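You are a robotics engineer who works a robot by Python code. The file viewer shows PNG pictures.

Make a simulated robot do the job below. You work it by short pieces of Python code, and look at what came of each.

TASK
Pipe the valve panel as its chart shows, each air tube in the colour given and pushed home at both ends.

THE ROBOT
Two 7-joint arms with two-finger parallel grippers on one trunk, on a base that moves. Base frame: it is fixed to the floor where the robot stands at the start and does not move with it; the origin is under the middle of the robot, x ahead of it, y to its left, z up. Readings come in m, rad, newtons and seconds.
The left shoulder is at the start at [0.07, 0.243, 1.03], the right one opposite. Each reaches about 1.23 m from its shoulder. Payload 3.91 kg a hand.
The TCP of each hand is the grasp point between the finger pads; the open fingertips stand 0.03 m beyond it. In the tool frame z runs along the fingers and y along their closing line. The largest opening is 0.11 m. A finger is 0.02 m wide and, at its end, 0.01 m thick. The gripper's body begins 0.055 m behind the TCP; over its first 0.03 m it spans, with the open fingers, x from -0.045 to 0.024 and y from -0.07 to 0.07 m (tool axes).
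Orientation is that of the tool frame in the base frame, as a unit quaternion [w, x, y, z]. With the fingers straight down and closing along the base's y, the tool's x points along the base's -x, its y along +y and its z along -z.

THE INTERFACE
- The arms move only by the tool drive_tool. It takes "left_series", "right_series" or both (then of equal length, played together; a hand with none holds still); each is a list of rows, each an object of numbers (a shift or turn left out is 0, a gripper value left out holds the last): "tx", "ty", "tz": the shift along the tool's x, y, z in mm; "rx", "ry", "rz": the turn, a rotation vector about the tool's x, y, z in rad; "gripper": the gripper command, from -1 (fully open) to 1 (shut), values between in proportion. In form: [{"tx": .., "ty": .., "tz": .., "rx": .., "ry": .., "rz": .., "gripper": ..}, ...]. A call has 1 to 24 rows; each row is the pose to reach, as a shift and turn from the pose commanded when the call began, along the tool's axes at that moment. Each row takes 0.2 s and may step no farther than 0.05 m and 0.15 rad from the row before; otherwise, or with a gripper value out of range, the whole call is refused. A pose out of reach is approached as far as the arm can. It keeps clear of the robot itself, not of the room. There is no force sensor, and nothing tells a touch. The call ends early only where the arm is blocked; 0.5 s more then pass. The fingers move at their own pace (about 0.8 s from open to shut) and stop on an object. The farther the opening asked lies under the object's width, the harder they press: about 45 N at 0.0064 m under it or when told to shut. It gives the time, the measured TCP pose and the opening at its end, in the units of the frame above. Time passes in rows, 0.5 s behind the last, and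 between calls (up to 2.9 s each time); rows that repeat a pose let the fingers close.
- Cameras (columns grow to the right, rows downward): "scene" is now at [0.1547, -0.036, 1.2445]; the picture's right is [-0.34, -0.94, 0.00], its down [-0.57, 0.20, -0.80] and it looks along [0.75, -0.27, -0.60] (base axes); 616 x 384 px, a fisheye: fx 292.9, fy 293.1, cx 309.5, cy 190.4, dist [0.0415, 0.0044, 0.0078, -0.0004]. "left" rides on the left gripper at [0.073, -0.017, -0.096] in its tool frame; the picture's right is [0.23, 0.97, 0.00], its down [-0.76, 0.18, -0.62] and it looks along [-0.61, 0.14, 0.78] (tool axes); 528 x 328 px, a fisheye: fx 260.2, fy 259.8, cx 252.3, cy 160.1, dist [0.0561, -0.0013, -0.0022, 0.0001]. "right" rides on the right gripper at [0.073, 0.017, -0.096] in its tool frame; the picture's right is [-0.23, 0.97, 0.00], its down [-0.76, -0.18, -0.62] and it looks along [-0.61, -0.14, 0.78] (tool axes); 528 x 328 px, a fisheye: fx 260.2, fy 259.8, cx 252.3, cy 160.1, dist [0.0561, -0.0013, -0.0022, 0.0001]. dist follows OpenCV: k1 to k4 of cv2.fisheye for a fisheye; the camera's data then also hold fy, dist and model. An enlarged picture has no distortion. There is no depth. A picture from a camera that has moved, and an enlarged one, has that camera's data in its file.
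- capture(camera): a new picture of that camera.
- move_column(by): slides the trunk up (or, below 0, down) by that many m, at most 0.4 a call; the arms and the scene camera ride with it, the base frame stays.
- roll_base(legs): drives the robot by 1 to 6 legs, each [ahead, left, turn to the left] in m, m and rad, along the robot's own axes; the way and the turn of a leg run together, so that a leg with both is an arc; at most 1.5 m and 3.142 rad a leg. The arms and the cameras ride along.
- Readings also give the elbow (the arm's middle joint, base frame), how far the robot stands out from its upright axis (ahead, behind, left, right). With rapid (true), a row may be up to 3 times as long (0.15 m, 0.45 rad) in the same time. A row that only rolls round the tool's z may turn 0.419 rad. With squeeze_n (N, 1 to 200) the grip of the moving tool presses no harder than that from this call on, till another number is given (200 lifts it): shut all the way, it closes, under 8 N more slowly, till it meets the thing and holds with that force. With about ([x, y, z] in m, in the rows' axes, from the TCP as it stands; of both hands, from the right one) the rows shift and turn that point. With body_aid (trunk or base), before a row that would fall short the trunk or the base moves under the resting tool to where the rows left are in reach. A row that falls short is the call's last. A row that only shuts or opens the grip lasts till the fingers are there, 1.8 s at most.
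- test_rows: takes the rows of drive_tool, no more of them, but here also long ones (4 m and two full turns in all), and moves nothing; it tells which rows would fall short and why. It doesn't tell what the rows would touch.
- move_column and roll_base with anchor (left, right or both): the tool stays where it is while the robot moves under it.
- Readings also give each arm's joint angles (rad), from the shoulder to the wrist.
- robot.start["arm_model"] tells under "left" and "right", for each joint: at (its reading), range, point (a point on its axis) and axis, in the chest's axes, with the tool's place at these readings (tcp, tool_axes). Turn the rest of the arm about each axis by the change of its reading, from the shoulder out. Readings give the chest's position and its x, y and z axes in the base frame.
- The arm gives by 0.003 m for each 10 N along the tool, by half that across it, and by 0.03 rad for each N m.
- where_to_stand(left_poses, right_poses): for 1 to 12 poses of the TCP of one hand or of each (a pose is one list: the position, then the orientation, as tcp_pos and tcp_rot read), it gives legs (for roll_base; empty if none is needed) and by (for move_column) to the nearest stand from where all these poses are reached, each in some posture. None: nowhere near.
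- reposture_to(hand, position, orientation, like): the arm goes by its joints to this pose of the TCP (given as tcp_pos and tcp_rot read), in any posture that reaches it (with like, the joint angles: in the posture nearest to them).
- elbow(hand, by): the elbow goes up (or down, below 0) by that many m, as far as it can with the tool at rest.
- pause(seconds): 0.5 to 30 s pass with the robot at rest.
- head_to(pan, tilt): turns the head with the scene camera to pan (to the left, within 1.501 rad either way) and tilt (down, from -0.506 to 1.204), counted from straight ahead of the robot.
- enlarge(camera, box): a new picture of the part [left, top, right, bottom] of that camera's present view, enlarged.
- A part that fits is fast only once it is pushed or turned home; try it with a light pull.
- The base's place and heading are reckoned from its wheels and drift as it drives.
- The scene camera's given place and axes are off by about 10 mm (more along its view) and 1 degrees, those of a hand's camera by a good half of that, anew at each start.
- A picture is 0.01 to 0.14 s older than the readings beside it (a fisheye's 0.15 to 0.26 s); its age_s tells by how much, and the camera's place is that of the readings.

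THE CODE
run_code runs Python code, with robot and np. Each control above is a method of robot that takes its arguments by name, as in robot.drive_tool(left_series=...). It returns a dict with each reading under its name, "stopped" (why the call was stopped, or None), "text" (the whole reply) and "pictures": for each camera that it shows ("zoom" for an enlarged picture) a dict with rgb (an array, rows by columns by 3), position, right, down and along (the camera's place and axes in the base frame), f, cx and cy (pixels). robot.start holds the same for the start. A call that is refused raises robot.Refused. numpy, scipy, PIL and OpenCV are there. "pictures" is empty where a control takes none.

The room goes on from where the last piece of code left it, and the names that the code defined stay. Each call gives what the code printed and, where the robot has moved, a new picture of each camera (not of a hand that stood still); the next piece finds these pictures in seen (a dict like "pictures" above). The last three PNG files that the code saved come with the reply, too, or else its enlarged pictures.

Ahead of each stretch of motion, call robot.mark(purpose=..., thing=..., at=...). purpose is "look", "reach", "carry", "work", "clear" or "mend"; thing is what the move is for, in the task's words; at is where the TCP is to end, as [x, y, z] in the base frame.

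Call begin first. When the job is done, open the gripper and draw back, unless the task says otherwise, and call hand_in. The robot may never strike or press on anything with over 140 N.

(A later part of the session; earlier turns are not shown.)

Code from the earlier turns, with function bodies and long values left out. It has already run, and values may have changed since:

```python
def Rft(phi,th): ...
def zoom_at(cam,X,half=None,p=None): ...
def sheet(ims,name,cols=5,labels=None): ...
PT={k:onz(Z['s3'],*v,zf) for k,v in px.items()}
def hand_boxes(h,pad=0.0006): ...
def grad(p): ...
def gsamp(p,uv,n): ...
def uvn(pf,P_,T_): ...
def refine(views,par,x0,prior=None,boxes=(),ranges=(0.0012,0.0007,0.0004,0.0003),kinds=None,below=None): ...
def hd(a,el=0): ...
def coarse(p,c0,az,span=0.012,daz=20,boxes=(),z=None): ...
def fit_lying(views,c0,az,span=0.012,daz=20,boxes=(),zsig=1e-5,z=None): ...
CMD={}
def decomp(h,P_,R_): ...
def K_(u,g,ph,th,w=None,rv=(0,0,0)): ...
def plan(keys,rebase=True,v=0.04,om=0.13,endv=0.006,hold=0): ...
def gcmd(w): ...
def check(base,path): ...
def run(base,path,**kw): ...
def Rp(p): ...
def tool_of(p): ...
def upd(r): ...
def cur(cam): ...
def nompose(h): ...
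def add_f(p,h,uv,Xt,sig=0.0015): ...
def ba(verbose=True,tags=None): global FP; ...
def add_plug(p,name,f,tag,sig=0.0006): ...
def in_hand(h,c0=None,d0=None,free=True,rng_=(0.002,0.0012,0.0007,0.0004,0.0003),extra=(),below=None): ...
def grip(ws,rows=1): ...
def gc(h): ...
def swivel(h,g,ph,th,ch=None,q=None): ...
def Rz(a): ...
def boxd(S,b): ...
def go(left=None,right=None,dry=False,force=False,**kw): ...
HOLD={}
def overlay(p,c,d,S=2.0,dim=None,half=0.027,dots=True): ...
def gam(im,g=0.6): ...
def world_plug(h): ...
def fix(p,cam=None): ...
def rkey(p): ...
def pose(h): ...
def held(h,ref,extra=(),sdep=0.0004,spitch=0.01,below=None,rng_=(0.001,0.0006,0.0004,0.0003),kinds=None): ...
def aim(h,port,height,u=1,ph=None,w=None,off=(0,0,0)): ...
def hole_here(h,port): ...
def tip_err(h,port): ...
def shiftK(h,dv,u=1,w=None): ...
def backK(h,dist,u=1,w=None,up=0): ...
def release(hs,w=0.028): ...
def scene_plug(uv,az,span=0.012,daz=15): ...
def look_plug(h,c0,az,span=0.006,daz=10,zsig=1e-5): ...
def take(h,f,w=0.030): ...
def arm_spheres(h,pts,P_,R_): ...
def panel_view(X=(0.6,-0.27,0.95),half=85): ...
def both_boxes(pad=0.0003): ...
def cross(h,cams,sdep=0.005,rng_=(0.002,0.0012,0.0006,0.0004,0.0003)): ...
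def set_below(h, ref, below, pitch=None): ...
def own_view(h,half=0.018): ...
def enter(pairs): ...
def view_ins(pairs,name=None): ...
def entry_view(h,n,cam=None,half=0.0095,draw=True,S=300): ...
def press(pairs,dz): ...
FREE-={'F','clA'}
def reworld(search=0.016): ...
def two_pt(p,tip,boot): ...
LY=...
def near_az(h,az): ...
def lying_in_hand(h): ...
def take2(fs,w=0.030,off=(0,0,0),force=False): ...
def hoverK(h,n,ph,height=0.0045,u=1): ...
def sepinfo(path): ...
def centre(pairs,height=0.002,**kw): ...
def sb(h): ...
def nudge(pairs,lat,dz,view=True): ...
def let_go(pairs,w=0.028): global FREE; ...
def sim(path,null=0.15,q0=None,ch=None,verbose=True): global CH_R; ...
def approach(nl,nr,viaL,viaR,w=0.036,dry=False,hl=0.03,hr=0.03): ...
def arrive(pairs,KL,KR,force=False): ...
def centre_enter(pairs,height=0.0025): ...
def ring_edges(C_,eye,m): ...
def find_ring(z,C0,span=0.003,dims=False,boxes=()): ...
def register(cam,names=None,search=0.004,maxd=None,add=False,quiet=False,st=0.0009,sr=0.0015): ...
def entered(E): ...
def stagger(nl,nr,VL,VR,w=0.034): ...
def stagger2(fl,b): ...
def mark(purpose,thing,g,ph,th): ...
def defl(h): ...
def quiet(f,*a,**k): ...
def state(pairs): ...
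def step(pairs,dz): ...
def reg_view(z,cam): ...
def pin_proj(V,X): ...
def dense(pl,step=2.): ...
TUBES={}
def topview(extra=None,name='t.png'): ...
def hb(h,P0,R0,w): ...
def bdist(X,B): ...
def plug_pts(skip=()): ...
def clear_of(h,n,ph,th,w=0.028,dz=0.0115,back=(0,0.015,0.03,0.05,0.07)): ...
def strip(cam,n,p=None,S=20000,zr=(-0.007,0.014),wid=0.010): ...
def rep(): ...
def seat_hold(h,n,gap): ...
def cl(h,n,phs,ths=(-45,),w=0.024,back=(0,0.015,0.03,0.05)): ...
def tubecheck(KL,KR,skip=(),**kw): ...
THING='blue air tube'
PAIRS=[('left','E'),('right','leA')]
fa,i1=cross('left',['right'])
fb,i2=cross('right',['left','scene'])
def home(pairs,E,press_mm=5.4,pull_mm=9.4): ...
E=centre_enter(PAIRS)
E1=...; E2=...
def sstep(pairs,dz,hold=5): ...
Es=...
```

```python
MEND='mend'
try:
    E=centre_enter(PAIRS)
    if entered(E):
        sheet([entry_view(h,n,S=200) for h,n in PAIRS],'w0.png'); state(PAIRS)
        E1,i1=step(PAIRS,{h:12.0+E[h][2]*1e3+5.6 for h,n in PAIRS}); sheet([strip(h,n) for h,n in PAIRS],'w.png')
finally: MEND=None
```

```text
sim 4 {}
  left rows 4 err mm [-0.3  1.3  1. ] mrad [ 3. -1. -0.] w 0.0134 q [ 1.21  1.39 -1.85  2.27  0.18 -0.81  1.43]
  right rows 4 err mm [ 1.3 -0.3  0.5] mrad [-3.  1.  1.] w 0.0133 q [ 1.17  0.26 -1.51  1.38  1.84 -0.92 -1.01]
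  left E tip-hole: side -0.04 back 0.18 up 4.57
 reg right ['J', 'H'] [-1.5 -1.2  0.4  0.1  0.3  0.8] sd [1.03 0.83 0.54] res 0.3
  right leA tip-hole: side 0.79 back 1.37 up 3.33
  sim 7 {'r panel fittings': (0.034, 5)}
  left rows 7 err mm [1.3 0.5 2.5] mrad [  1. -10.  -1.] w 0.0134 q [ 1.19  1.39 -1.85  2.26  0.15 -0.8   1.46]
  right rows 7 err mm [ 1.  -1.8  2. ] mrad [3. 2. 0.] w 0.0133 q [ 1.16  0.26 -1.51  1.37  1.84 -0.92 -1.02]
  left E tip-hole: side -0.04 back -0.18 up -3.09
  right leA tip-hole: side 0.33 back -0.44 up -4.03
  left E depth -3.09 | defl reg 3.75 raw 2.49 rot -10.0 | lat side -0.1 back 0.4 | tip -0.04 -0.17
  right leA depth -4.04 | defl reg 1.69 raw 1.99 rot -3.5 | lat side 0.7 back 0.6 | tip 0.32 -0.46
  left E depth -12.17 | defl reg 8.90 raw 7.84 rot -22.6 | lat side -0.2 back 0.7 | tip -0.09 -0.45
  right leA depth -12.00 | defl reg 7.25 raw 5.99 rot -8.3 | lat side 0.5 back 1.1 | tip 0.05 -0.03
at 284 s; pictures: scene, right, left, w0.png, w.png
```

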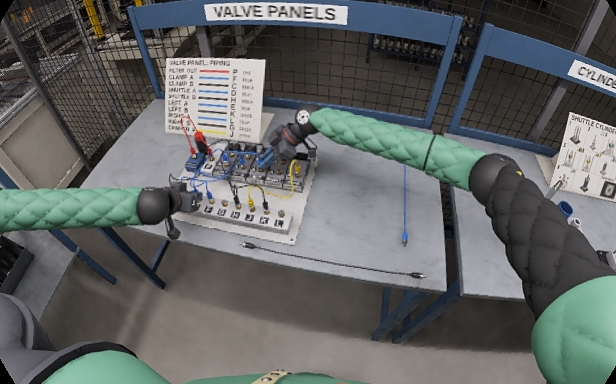

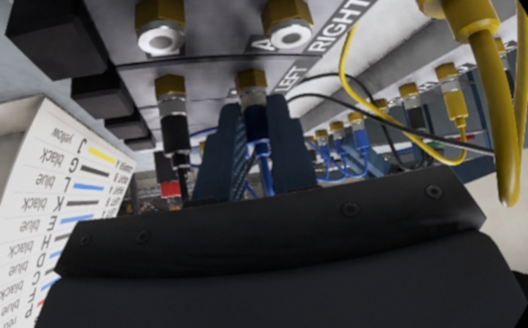

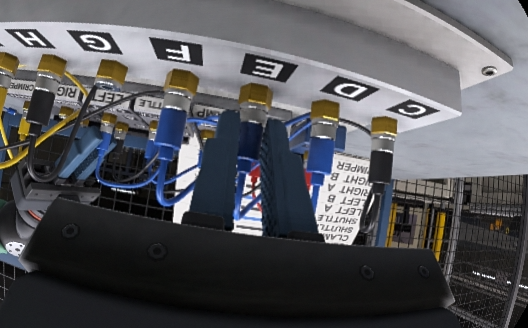

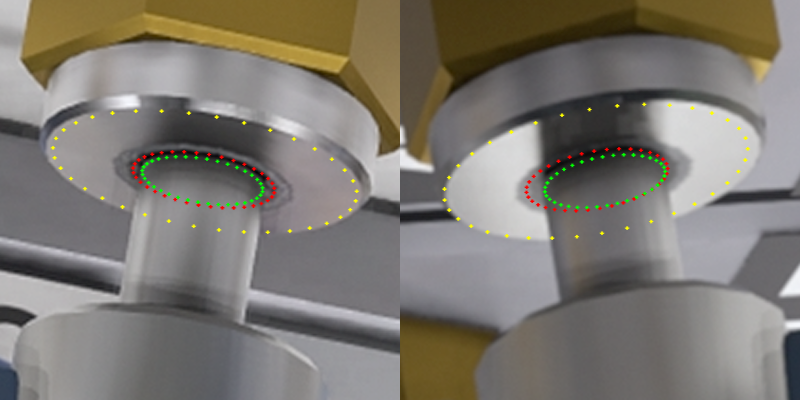

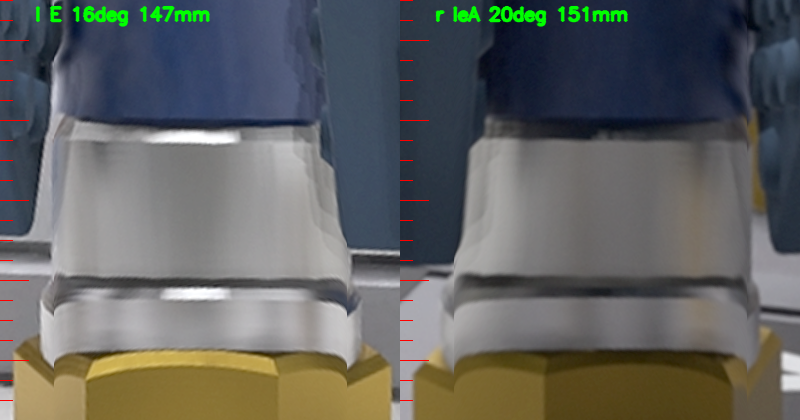

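```python
def finish(pairs,E1,pull,w=0.025):
    E2,_=sstep(pairs,{h:-pull[h] for h,n in pairs},hold=3); s1=[strip(h,n) for h,n in pairs]
    mv={h:round(float(E2[h][2]-E1[h][2])*1e3,2) for h in E2}; print('moved',mv); ok=all(v<0.35 for v in mv.values())
    if ok:
        let_go(pairs,w)
        for h,n in pairs: quiet(register,h)
        s1+=[strip(h,n) for h,n in pairs]
    sheet(s1,'w.png',4); return ok
ok=finish(PAIRS,E1,{'left':10.6,'right':9.25})
quiet(register,'scene')
zz=[zoom_at('scene',LY[k]['c'],half=26,p=cur('scene')) for k in['blueRL','blueRR','blackFL','blackFR']]
sheet([gam(overlay(z,LY[k]['c'],LY[k]['d'],1.0,half=0.05),0.8) for z,k in zip(zz,['blueRL','blueRR','blackFL','blackFR'])],'w0.png')
sheet([panel_view((0.62,-0.33,0.95),60)],'w1.png')
```

```text
left E depth -12.19 | defl reg -1.23 raw -0.91 rot -0.9 | lat side 0.2 back -0.2 | tip 0.05 -0.32
  right leA depth -12.06 | defl reg -1.78 raw -2.66 rot 5.7 | lat side 0.3 back 0.6 | tip 0.08 0.06
moved {'left': -0.01, 'right': -0.05}
  left width 0.0254
  right width 0.0252
  sim 4 {}
  left rows 4 err mm [2.3 1.  1.3] mrad [-5. -0. -0.] w 0.0254 q [ 1.2   1.48 -1.82  2.35  0.22 -0.82  1.39]
  right rows 4 err mm [ 0.4  1.3 -1.4] mrad [-1.  4.  2.] w 0.0252 q [ 1.19  0.31 -1.48  1.42  1.86 -0.96 -1.01]
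at 288 s; pictures: scene, right, left, w.png, w0.png, w1.png
```

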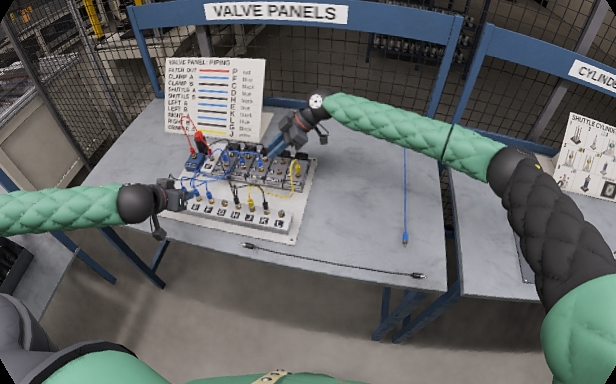

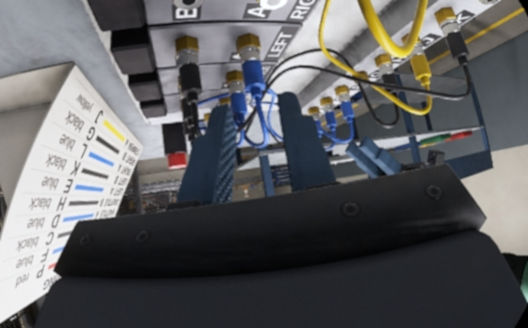

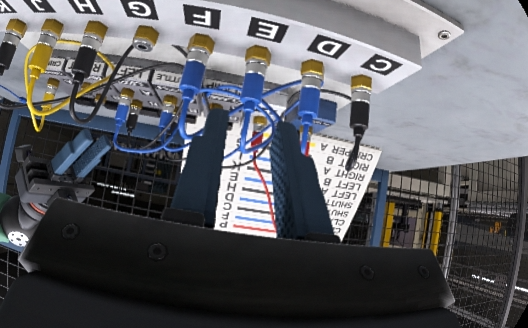

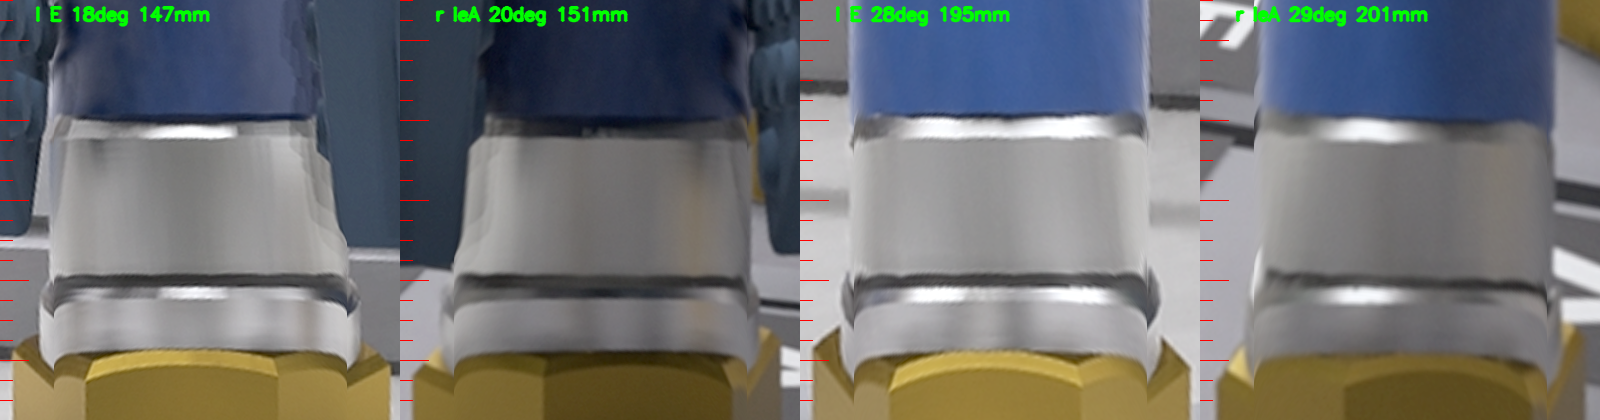

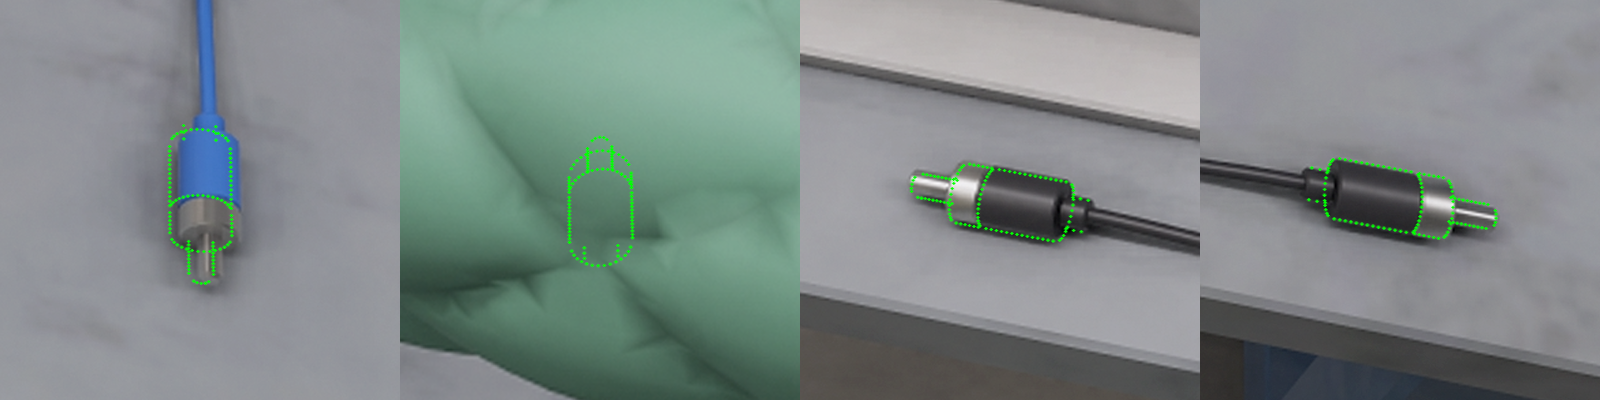

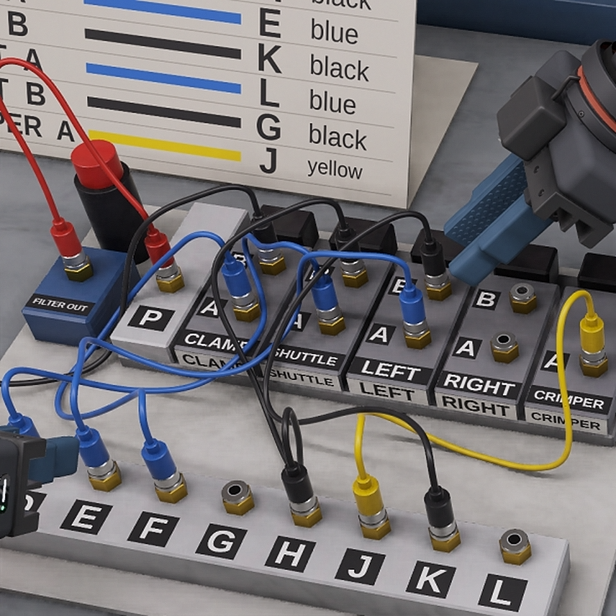

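```python
TUBES['leA']=dense([PT['leA']+[0,0,0.036],PT['leA']+[0,0.004,0.057],PT['leA']+[-0.002,0.03,0.06],[0.655,-0.305,0.935],[0.62,-0.27,0.90],[0.585,-0.22,0.91],PT['E']+[0.025,0.008,0.058],PT['E']+[0.003,0,0.055],PT['E']+[0,0,0.036]],0.004)
VL=[K_(0.16,[0.475,-0.25,1.0],174,-32),K_(0.55,[0.45,-0.60,1.02],174,5,0.034)]; VR=[K_(0.15,[0.715,-0.45,1.02],-66,-40),K_(0.58,[0.88,-0.72,1.02],-26,-8,0.034)]
a_,b_=LY['blueRL'],LY['blueRR']
KL=VL+[K_(0.87,a_['g']+[0,0,0.07],a_['az'],43),K_(1,a_['g']+[0,0,0.03],a_['az'],45)]; KR=VR+[K_(1,b_['g']+[-0.01,0,0.09],b_['az'],22)]
tubecheck(KL,KR); b0,p0=plan(dict(left=KL,right=KR)); o_,q_=sim(p0); print(check(b0,p0))
b1,p1=plan(dict(left=KL+[],right=KR)); 
_,pe=plan(dict(left=[K_(1,a_['g'],a_['az'],45)],right=[K_(1,b_['g']+[-0.01,0,0.09],b_['az'],22)])); full={h:p0[h]+pe[h][-1:] for h in p0}; sim(full); print(check(b0,full))
_,pe=plan(dict(left=[K_(1,a_['g']+[0.03,0,0.035],a_['az'],5)],right=[K_(1,b_['g'],b_['az'],45)])); sim({h:pe[h][-1:] for h in pe},q0=q_)
cl('right','riA',(-5,-15,-25,-35,-45,-55,-65)); cl('left','L',(170,174.6,180,190))
```

```text
clear mm {'left': {'plugs': (36.1, 0.0), 'tubes': (30.9, 0.0)}, 'right': {'plugs': (30.4, 0.0), 'tubes': (25.5, 0.0)}}
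  sim 22 {'l margin': (0.093, 4)}
(True, 'every row is in reach')
  sim 23 {'l margin': (0.093, 4)}
(True, 'every row is in reach')
  sim 1 {}
  riA -45 [(-5, 25.8, 17.8), (-15, 23.9, 26.6), (-25, 21.1, 26.5), (-35, 17.0, 20.3), (-45, 13.2, 13.1), (-55, 5.2, 5.1), (-65, 3.7, -2.1)]
  L -45 [(170, 11.8, 14.6), (174.6, 13.3, 16.1), (180, 13.4, 18.2), (190, 12.8, 22.8)]
at 288 s; pictures: scene
```

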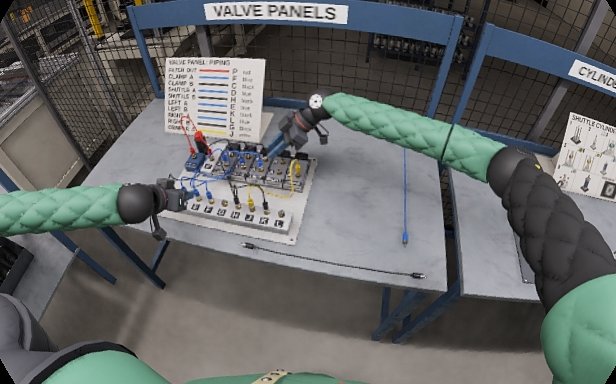

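```python
KL=VL+[K_(0.87,a_['g']+[0,-0.002,0.07],a_['az'],43,0.034),K_(1,a_['g']+[0,-0.002,0.03],a_['az'],45)]; KR=VR+[K_(1,b_['g']+[-0.01,0,0.09],b_['az'],22,0.034)]
mark('reach',THING,a_['g'],a_['az'],45); go(left=KL,right=KR,hold=1)
fl=look_plug('left',a_['c']+[0,-0.002,0],a_['az'],span=0.007,daz=7.5); fr0=look_plug('right',b_['c'],b_['az'],span=0.010,daz=7.5)
sheet(fl['ims']+fr0['ims'],'w.png')
```

```text
sim 23 {'l margin': (0.093, 4)}
  left rows 23 err mm [ 0.7  0.7 -2.9] mrad [ 6. -4.  5.] w 0.0335 q [ 1.18  0.08 -1.66  1.35  1.93 -1.66  1.21]
  right rows 23 err mm [ 1.9 -2.   0.4] mrad [ 1. -1. -4.] w 0.0333 q [ 1.44  0.57 -1.75  1.22  1.24 -1.02 -2.27]
  left sees plug [ 0.4678 -0.8113  0.8565] 174.3 med 0.47 [93]
  right sees plug [ 0.9577 -0.8576  0.8565] -5.5 med 0.23 [77]
at 294 s; pictures: scene, right, left, w.png
```

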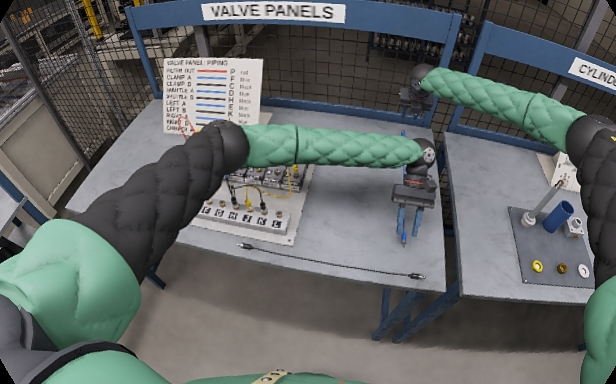

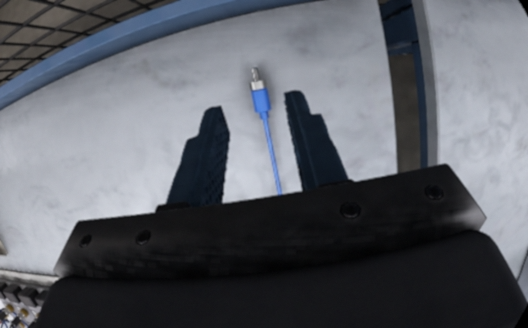

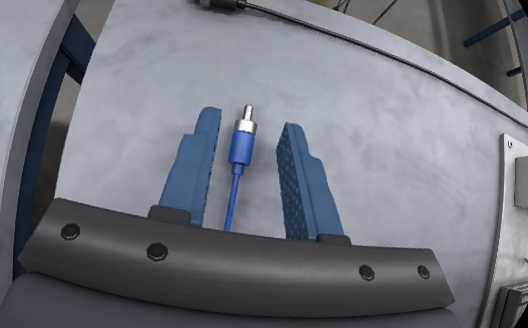

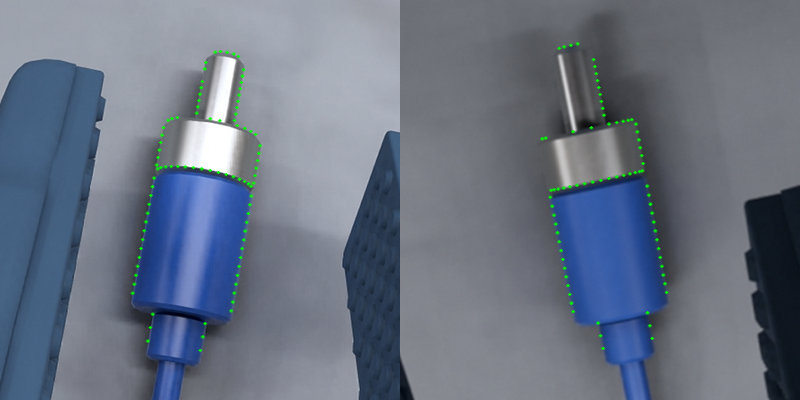

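```python
LY['blueRR']=fr0
fr=stagger2(fl,fr0)
```

```text
sim 5 {}
  left rows 5 err mm [-0.2  1.5  0.3] mrad [-3.  4. -1.] w 0.0307 q [ 1.15  0.07 -1.66  1.31  1.91 -1.65  1.16]
  left lying: along/side/below [-1.44 -1.45 -0.4 ] below by size 2.48 by plane -0.38 med 0.44
  left width 0.0134
left held: c [ 7.49  0.05 36.92] below -0.40 pitch 44.8 yaw 0.0 med 0.97 [43]
  sim 10 {}
  left rows 10 err mm [ 0.1 -0.4  2.2] mrad [-2. -3. -3.] w 0.0134 q [ 1.33  0.13 -1.78  1.68  1.38 -1.36  1.49]
  right rows 10 err mm [-0.3  0.7  0.9] mrad [-1.  3.  3.] w 0.0333 q [ 1.32  0.6  -1.77  1.31  0.6  -0.79 -1.81]
  right sees plug [ 0.9577 -0.8568  0.8565] -5.8 med 0.84 [89]
at 298 s; pictures: scene, right, left, w.png
```

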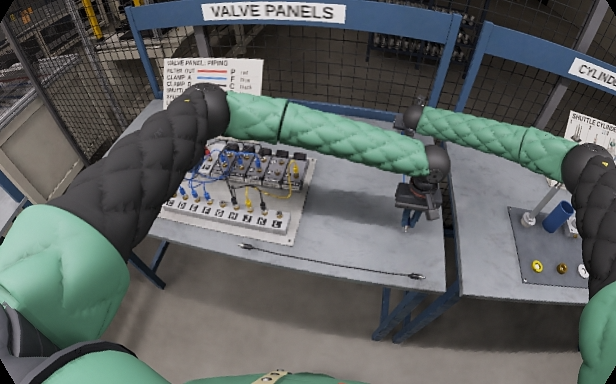

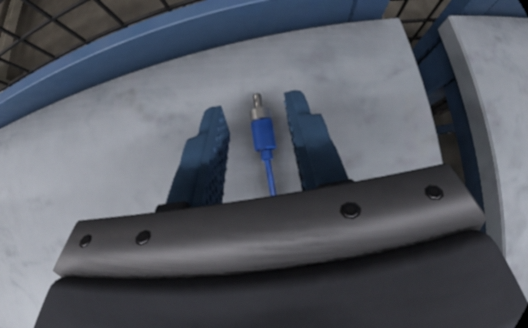

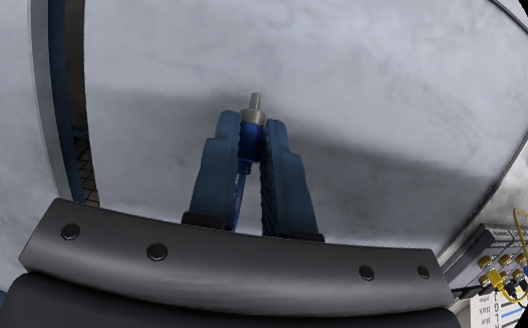

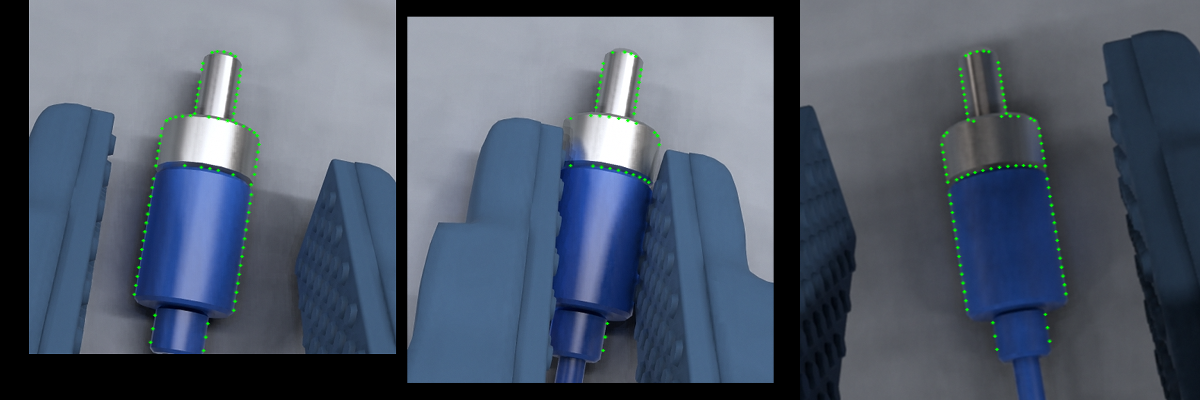

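```python
ims=take2({'right':fr},force=True)
HOLD['left']=held('left',HOLD['left'],sdep=0.0001); sheet(ims+HOLD['left']['ims'],'w0.png',4)
HOLD['right']=set_below('right',HOLD['right'],-0.7); HOLD['left']=set_below('left',HOLD['left'],0.1)
gl,gr=gc('left'),gc('right'); pl,pr=decomp('left',*CMD['left'])[1],decomp('right',*CMD['right'])[1]
PAIRS=[('left','L'),('right','riA')]
eL=hoverK('left','L',174.6,0.010); eR=hoverK('right','riA',-28,0.010)
KL=[K_(0.12,gl+[0.002,0.003,0.03],pl,3),K_(0.42,[0.51,-0.69,1.03],175,-10),K_(0.74,[0.505,-0.485,1.06],174,-27),K_(0.9,eL['g']+[0,0,0.04],174,-43),eL]
KR=[K_(0.1,gr+[-0.01,0.0,0.03],pr,42),K_(0.42,[0.84,-0.70,1.04],-14,0),K_(0.74,[0.715,-0.455,1.07],-26,-33),K_(0.9,eR['g']+[0.005,-0.002,0.04],-28,-44),eR]
b_,p_=plan(dict(left=KL,right=KR),v=0.035,om=0.12); o_,q_=sim(p_); c_=tubecheck(KL,KR); okk=check(b_,p_); print(okk)
if okk[0] and all(v[0]>0.012 for v in o_.values()) and all(v['plugs'][0]>8 for v in c_.values()):
    arrive(PAIRS,KL,KR,force=True)
    fa,i1=cross('left',['right']); fb,i2=cross('right',['left','scene'])
    sheet(i1+i2,'w.png',5); sheet([panel_view((0.62,-0.38,0.95),60)],'w1.png')
```

```text
sim 5 {}
  right rows 5 err mm [-0.2 -0.3  0.1] mrad [ 2. -6. -3.] w 0.0307 q [ 1.29  0.58 -1.78  1.27  0.56 -0.76 -1.76]
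  right lying: along/side/below [ 0.14  1.06 -0.41] below by size -2.69 by plane -0.46 med 0.88
  right width 0.0134
right held: c [ 8.89 -0.07 38.31] below -0.41 pitch 44.7 yaw -0.0 med 0.63 [45]
left held: c [ 7.92  0.14 37.35] below -0.40 pitch 44.8 yaw -0.0 med 0.82 [45]
  sim 23 {'l margin': (0.098, 17)}
  clear mm {'left': {'plugs': (20.5, 0.99), 'tubes': (25.2, 0.99)}, 'right': {'plugs': (22.8, 0.99), 'tubes': (30.9, 0.99)}}
(True, 'every row is in reach')
  sep [0.44 0.4  0.36 0.31 0.27 0.23 0.17 0.16]
  sim 25 {'l margin': (0.097, 18)}
  left rows 25 err mm [-1.9 -2.6  1.7] mrad [ 1. -3.  3.] w 0.0134 q [ 1.31  0.85 -2.    2.36  0.16 -1.36  1.77]
  right rows 25 err mm [-1.6 -0.3 -0.9] mrad [-2. -2.  7.] w 0.0134 q [ 1.21  0.14 -1.5   1.1   2.02 -1.55 -1.76]
 reg scene ['riA'] [-0.   0.1 -0.   0.1  0.1  0.1] sd [0.82 0.76 0.83] res 0.0
 reg left ['L', 'K', 'J', 'H', 'G'] [-1.7  0.8 -1.6 -1.   0.6  0.4] sd [0.32 0.26 0.31] res 0.8
 reg right ['crA', 'riA', 'leB', 'leA', 'shB', 'clB'] [-1.5  0.5  0.6 -0.8  0.5 -0.4] sd [0.27 0.16 0.25] res 0.4
  left L tip-hole: side -2.02 back 3.34 up 10.03
  right riA tip-hole: side 1.43 back -2.68 up 9.63
left held: c [ 7.76 -0.11 36.69] below -0.76 pitch 44.8 yaw 0.0 med 0.50 [46, 27]
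right held: c [ 9.45 -0.02 38.41] below -0.74 pitch 44.4 yaw -0.0 med 0.61 [49, 27, 44]
at 308 s; pictures: scene, right, left, w0.png, w.png, w1.png
```

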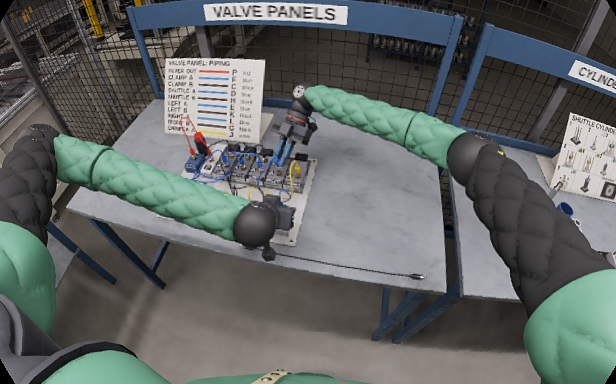

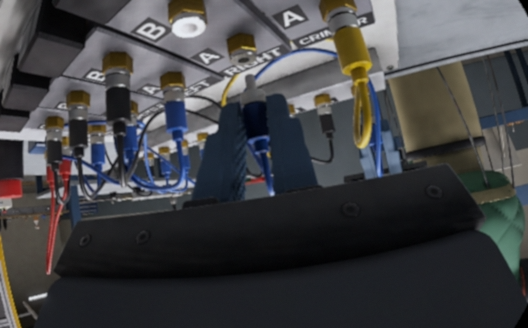

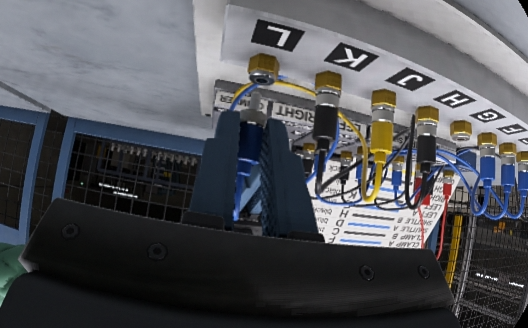

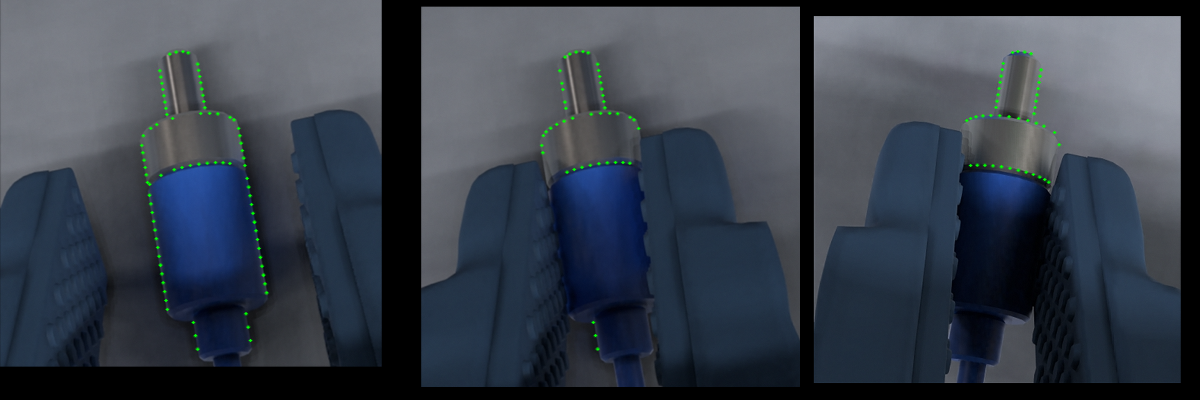

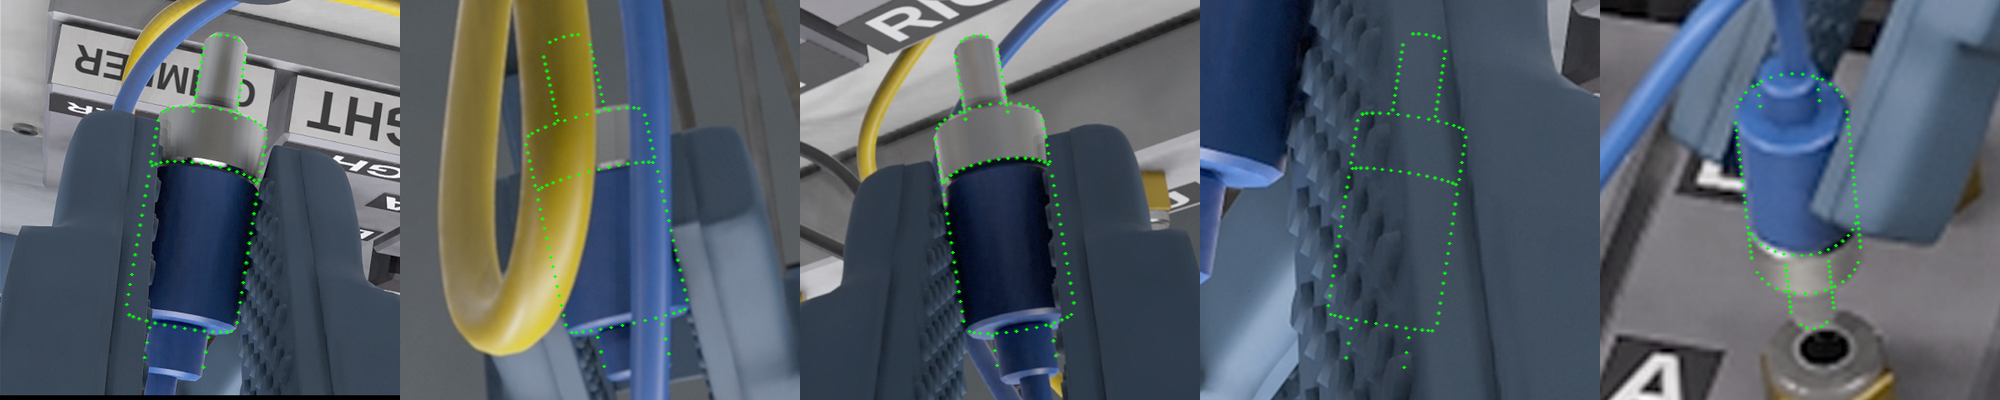

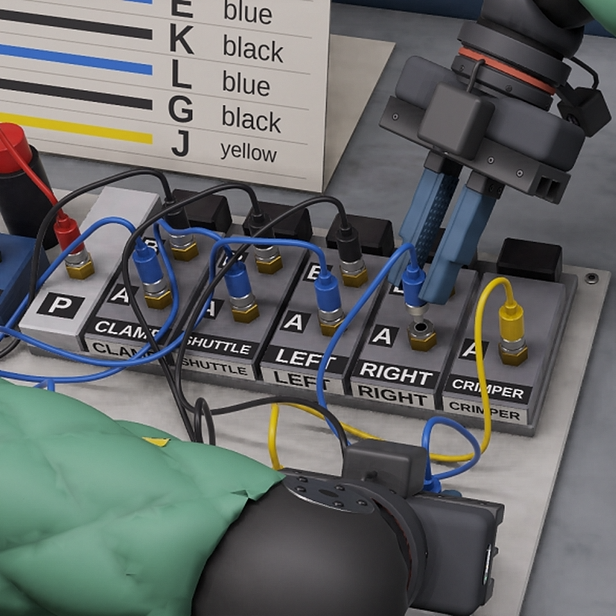

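```python
HOLD['left']=set_below('left',fa,-0.2); HOLD['right']=set_below('right',fb,-0.7)
E=centre_enter(PAIRS)
if entered(E):
    sheet([entry_view(h,n,S=200) for h,n in PAIRS],'w0.png'); state(PAIRS)
    E1,i1=step(PAIRS,{h:12.0+E[h][2]*1e3+5.6 for h,n in PAIRS}); sheet([strip(h,n) for h,n in PAIRS],'w.png')
```

```text
sim 5 {}
  left rows 5 err mm [ 0.3 -0.3 -0.5] mrad [ 1. -2. -3.] w 0.0134 q [ 1.3   0.85 -2.    2.35  0.14 -1.35  1.77]
  right rows 5 err mm [ 1.4 -2.  -0.5] mrad [1. 4. 0.] w 0.0134 q [ 1.2   0.13 -1.5   1.07  2.02 -1.56 -1.78]
  left L tip-hole: side 0.10 back -0.06 up 4.19
  right riA tip-hole: side 1.04 back 0.79 up 3.14
  sim 6 {}
  left rows 6 err mm [1.5 0.1 2. ] mrad [-1. -1.  0.] w 0.0134 q [ 1.28  0.85 -2.    2.33  0.13 -1.34  1.77]
  right rows 6 err mm [ 1.  -0.6  0.1] mrad [6. 7. 1.] w 0.0134 q [ 1.19  0.12 -1.5   1.05  2.02 -1.56 -1.8 ]
  left L tip-hole: side 0.06 back -0.35 up -4.52
  right riA tip-hole: side -0.04 back -0.06 up -4.30
  left L depth -4.52 | defl reg 2.15 raw 2.00 rot -0.8 | lat side 0.2 back -0.4 | tip 0.06 -0.35
  right riA depth -4.31 | defl reg 1.15 raw 0.14 rot -9.1 | lat side 0.6 back 0.8 | tip -0.04 -0.06
  left L depth -11.83 | defl reg 7.68 raw 7.88 rot -12.4 | lat side 0.0 back 0.3 | tip -0.07 -0.18
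  right riA depth -12.03 | defl reg 6.61 raw 5.82 rot -15.7 | lat side 0.6 back 0.9 | tip -0.03 -0.25
at 312 s; pictures: scene, right, left, w0.png, w.png
```

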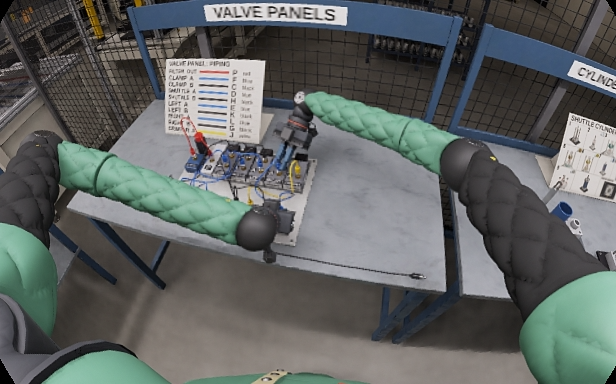

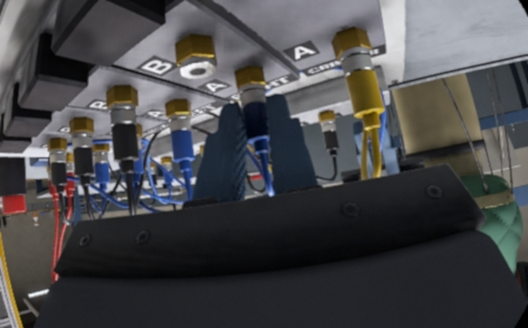

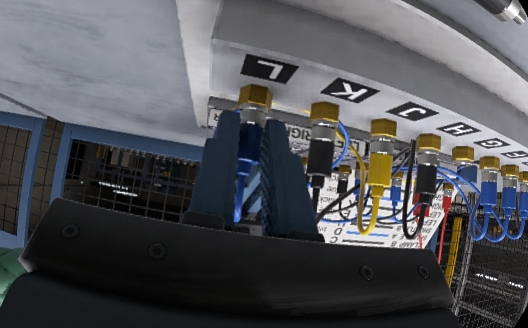

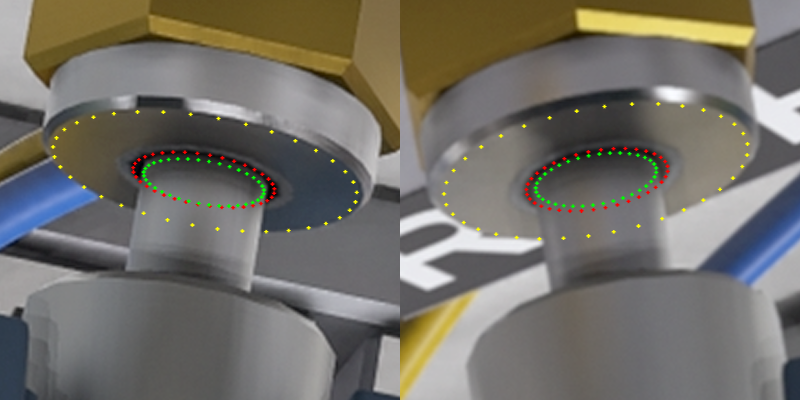

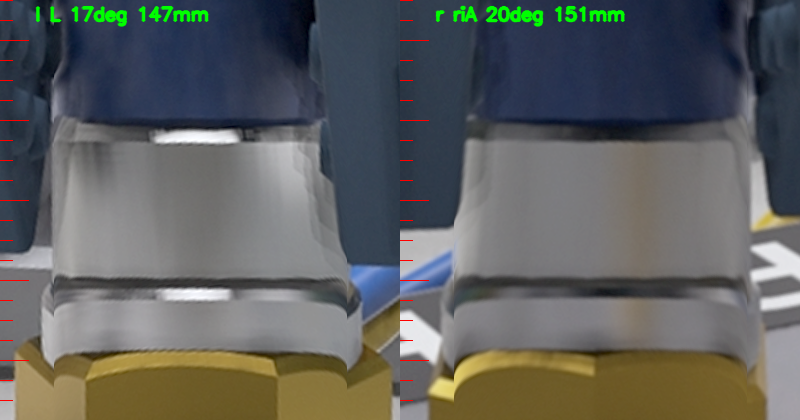

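```python
ok=finish(PAIRS,E1,{'left':9.8,'right':8.9})
sheet([panel_view((0.62,-0.36,0.95),60)],'w1.png')
TUBES['riA']=dense([PT['riA']+[0,0,0.036],PT['riA']+[-0.003,0.002,0.056],PT['riA']+[-0.025,0.015,0.055],[0.60,-0.395,0.90],[0.58,-0.43,0.87],[0.56,-0.47,0.91],PT['L']+[0.02,-0.002,0.058],PT['L']+[0,0,0.04]],0.004)
cl('right','riB',(-15,-25,-35,-45,-55,-65,-75)); cl('left','G',(168,174.6,180))
a_,b_=LY['blackFL'],LY['blackFR']; print(a_['g'],a_['az'],b_['g'],b_['az'])
VL=[K_(0.25,[0.455,-0.45,0.985],165,-25),K_(0.6,[0.425,-0.41,0.98],120,12,0.034)]; VR=[K_(0.17,[0.715,-0.49,1.02],-36,-40),K_(0.58,[0.54,-0.78,1.02],-72,-5,0.034)]
KL=VL+[K_(0.87,a_['g']+[0,0,0.07],a_['az'],43),K_(1,a_['g']+[0,0,0.03],a_['az'],45)]; KR=VR+[K_(0.87,b_['g']+[0,0,0.07],b_['az'],43),K_(1,b_['g']+[0,0,0.03],b_['az'],45)]
if ok:
    tubecheck(KL,KR); approach('blackFL','blackFR',VL,VR,w=0.034,dry=True)
```

```text
left L depth -11.97 | defl reg -1.70 raw -2.28 rot 14.6 | lat side 0.3 back -1.2 | tip 0.16 -0.57
  right riA depth -12.11 | defl reg -2.09 raw -0.99 rot -1.0 | lat side 0.4 back 0.3 | tip -0.12 -0.24
moved {'left': -0.15, 'right': -0.09}
  left width 0.0256
  right width 0.0253
  sim 4 {'l margin': (0.083, 3)}
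  left rows 4 err mm [0.3 1.4 1.6] mrad [-1.  3. -2.] w 0.0256 q [ 1.32  0.88 -2.    2.45  0.16 -1.42  1.77]
  right rows 4 err mm [ 1.7 -1.6 -1.2] mrad [-3.  1. -1.] w 0.0253 q [ 1.25  0.13 -1.49  1.01  2.05 -1.61 -1.81]
  riB -45 [(-15, 30.0, 35.1), (-25, 29.0, 38.7), (-35, 25.7, 35.7), (-45, 22.1, 32.6), (-55, 19.0, 30.0), (-65, 16.8, 28.2), (-75, 15.8, 23.1)]
  G -45 [(168, 11.1, 12.4), (174.6, 13.3, 14.2), (180, 11.4, 14.7)]
[ 0.4138 -0.3791  0.8565] 85.1778021571947 [ 0.3708 -0.844   0.8565] -94.84146008936135
  clear mm {'left': {'plugs': (20.9, 0.99), 'tubes': (26.5, 0.97)}, 'right': {'plugs': (39.0, 0.0), 'tubes': (34.9, 0.0)}}
  sim 24 {'l margin': (0.069, 2), 'l panel': (0.013, 23), 'l panel fittings': (0.03, 23), 'r margin': (0.081, 19)}
{'left': array([ 1.4627,  0.4967, -2.2648,  2.099 ,  1.1526, -1.7894,  0.126 ]), 'right': array([ 1.4107,  0.5743, -2.2239,  2.139 ,  1.1922, -1.8144,  0.243 ])}
every row is in reach
at 316 s; pictures: scene, right, left, w.png, w1.png
```

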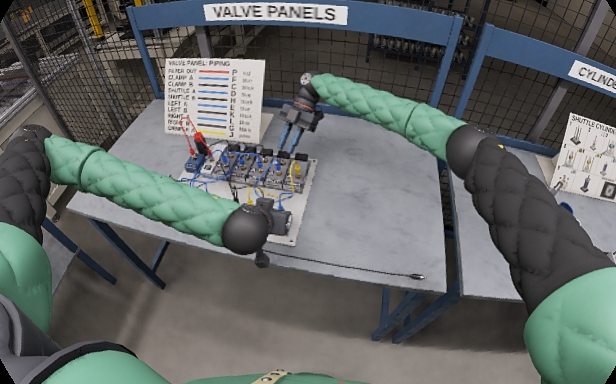

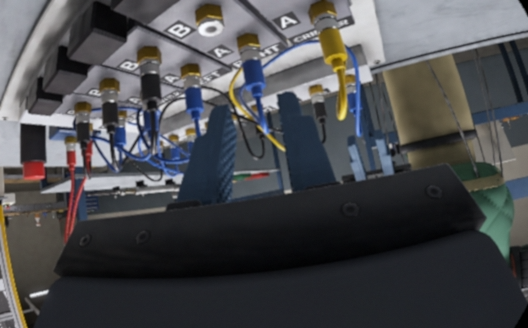

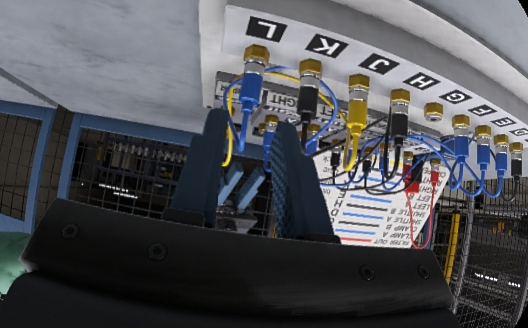

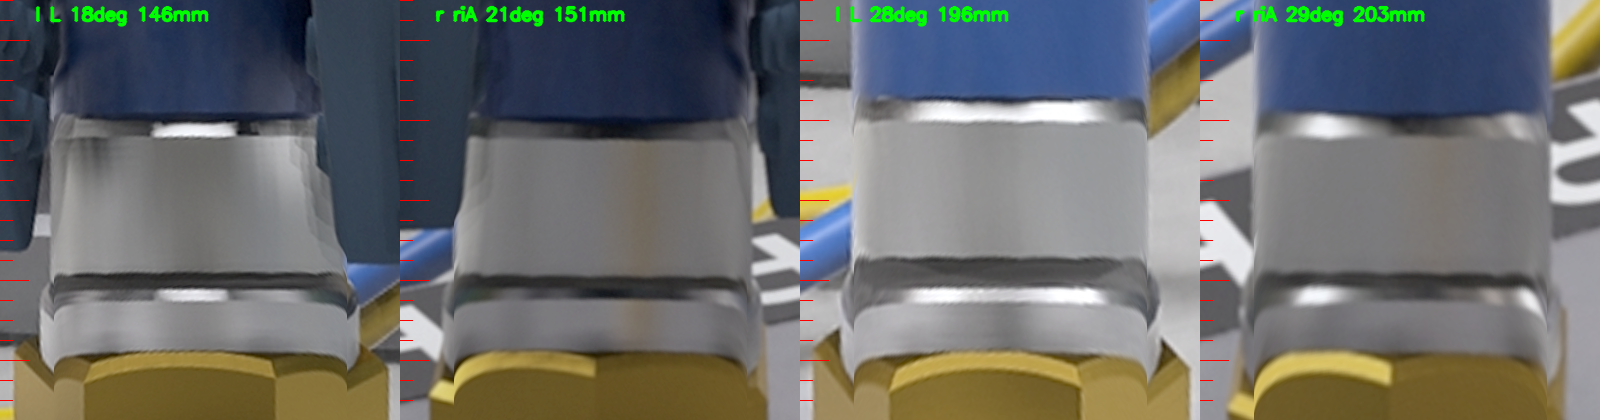

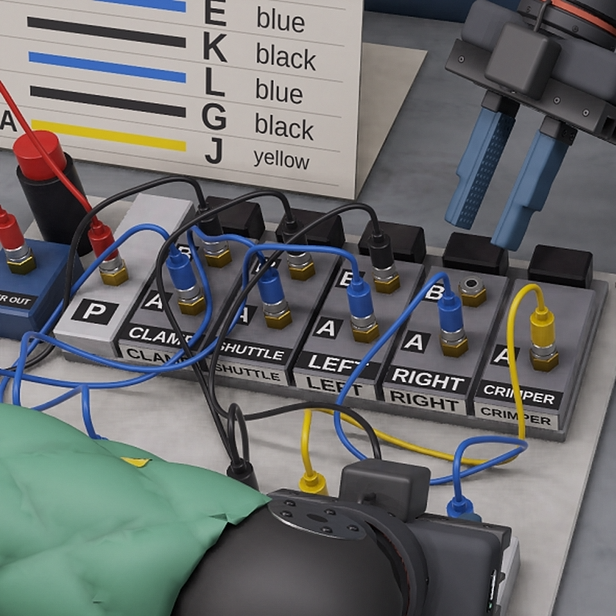

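```python
def let_go(pairs,w=0.025,relax=None):
    global FREE
    hs=[h for h,n in pairs]
    robot.mark(purpose=MEND or 'clear',thing=THING,at=[float(x) for x in CMD[hs[0]][0]-0.05*CMD[hs[0]][1][:,2]])
    if relax: quiet(go,**{h:[shiftK(h,[0,0,-relax[h]/1000])] for h in hs},rebase=False,v=0.005,endv=0.004,hold=1)
    grip({h:w for h in hs})
    go(**{h:[backK(h,0.05,up=0.01)] for h in hs},rebase=False,v=0.025,endv=0.025)
    FREE-={n for h,n in pairs}
PL=[('left','L')]
MEND='mend'
try:
    k=aim('left','L',-0.0121+0.0006,off=(0.001,0,-0.001)); R_=Rft(k['ph'],k['th'])
    mark('reach',THING,k['g'],k['ph'],k['th'])
    go(left=[K_(0.55,k['g']-0.022*R_[:,2]+[0,0,0.002],k['ph'],k['th']),k],v=0.02,endv=0.003,hold=1,force=True)
    E_,i_=state(PL); y,bk=sb('left')
    assert abs(E_['left']@y)<0.002 and abs(E_['left']@bk)<0.004 and abs(E_['left'][2]+0.0115)<0.003
    grip({'left':0.0}); seat_hold('left','L',0.0006); state(PL); d0=defl('left')['reg']
    Ea,ia=step(PL,{'left':0.6+6.5}); s1=[strip('left','L')]
finally: MEND=None
sheet(s1,'w.png')
```

```text
sim 7 {'l margin': (0.097, 0)}
  left rows 7 err mm [-0.9  0.9  1.4] mrad [-1.  5.  1.] w 0.0256 q [ 1.27  0.85 -2.    2.33  0.13 -1.34  1.77]
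  left L depth -10.14 | defl reg 2.46 raw 1.35 rot 4.7 | lat side -0.1 back 2.0 | tip -0.07 1.24
  left width 0.0136
  left L depth -11.50 | defl reg 1.02 raw 2.49 rot -3.2 | lat side 0.1 back 0.7 | tip 0.02 0.00
  left L depth -12.35 | defl reg 6.97 raw 6.79 rot -16.8 | lat side 0.0 back 1.2 | tip 0.06 -0.14
at 320 s; pictures: scene, left, w.png
```

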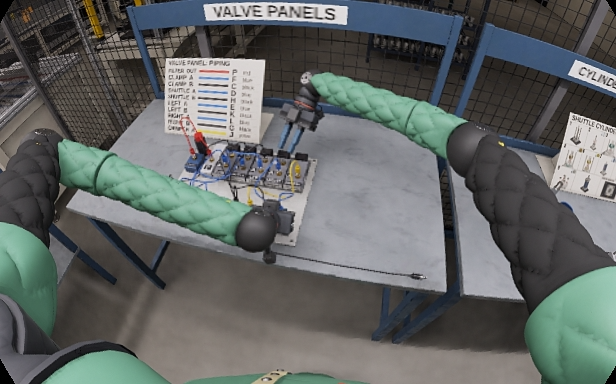

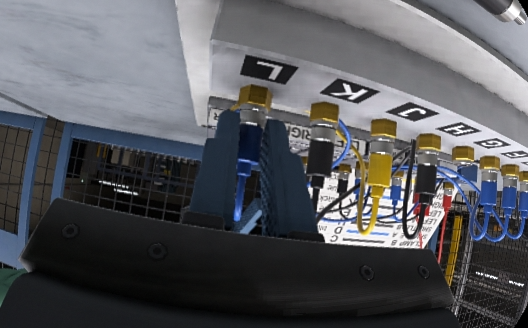

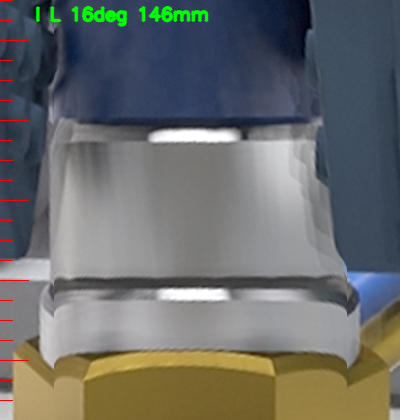

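```python
def finish(pairs,E1,pull,w=0.025):
    E2,_=sstep(pairs,{h:-pull[h] for h,n in pairs},hold=2); s1=[strip(h,n) for h,n in pairs]
    mv={h:round(float(E2[h][2]-E1[h][2])*1e3,2) for h in E2}; print('moved',mv); ok=all(v<0.35 for v in mv.values())
    if ok:
        let_go(pairs,w,relax={h:3.2 for h,n in pairs})
        for h,n in pairs: quiet(register,h)
        s1+=[strip(h,n) for h,n in pairs]
    sheet(s1,'w.png',4); return ok
ok=finish(PL,Ea,{'left':8.6})
sheet([strip('left',n) for n in['K','J','H']]+[strip('right',n) for n in['K','crA','leA','leB','shB']],'w0.png',4)
if ok:
    tubecheck(KL,KR); approach('blackFL','blackFR',VL,VR,w=0.034,dry=True)
```

```text
left L depth -12.30 | defl reg -1.20 raw -1.52 rot 1.5 | lat side 0.1 back 0.4 | tip 0.08 -0.07
moved {'left': 0.05}
  left width 0.0252
  sim 4 {'l margin': (0.086, 3)}
  left rows 4 err mm [-0.2  0.8  0.2] mrad [-0. -6.  1.] w 0.0252 q [ 1.29  0.88 -2.    2.44  0.13 -1.42  1.77]
  clear mm {'left': {'plugs': (20.9, 0.99), 'tubes': (26.5, 0.97)}, 'right': {'plugs': (41.8, 0.0), 'tubes': (37.2, 0.0)}}
  sim 24 {'l margin': (0.076, 2), 'l panel': (0.013, 23), 'l panel fittings': (0.03, 23), 'r margin': (0.081, 19)}
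{'left': array([ 1.4534,  0.4982, -2.2616,  2.0904,  1.1446, -1.79  ,  0.1209]), 'right': array([ 1.4014,  0.5738, -2.2202,  2.1298,  1.1853, -1.8146,  0.2383])}
every row is in reach
at 325 s; pictures: scene, left, w.png, w0.png
```

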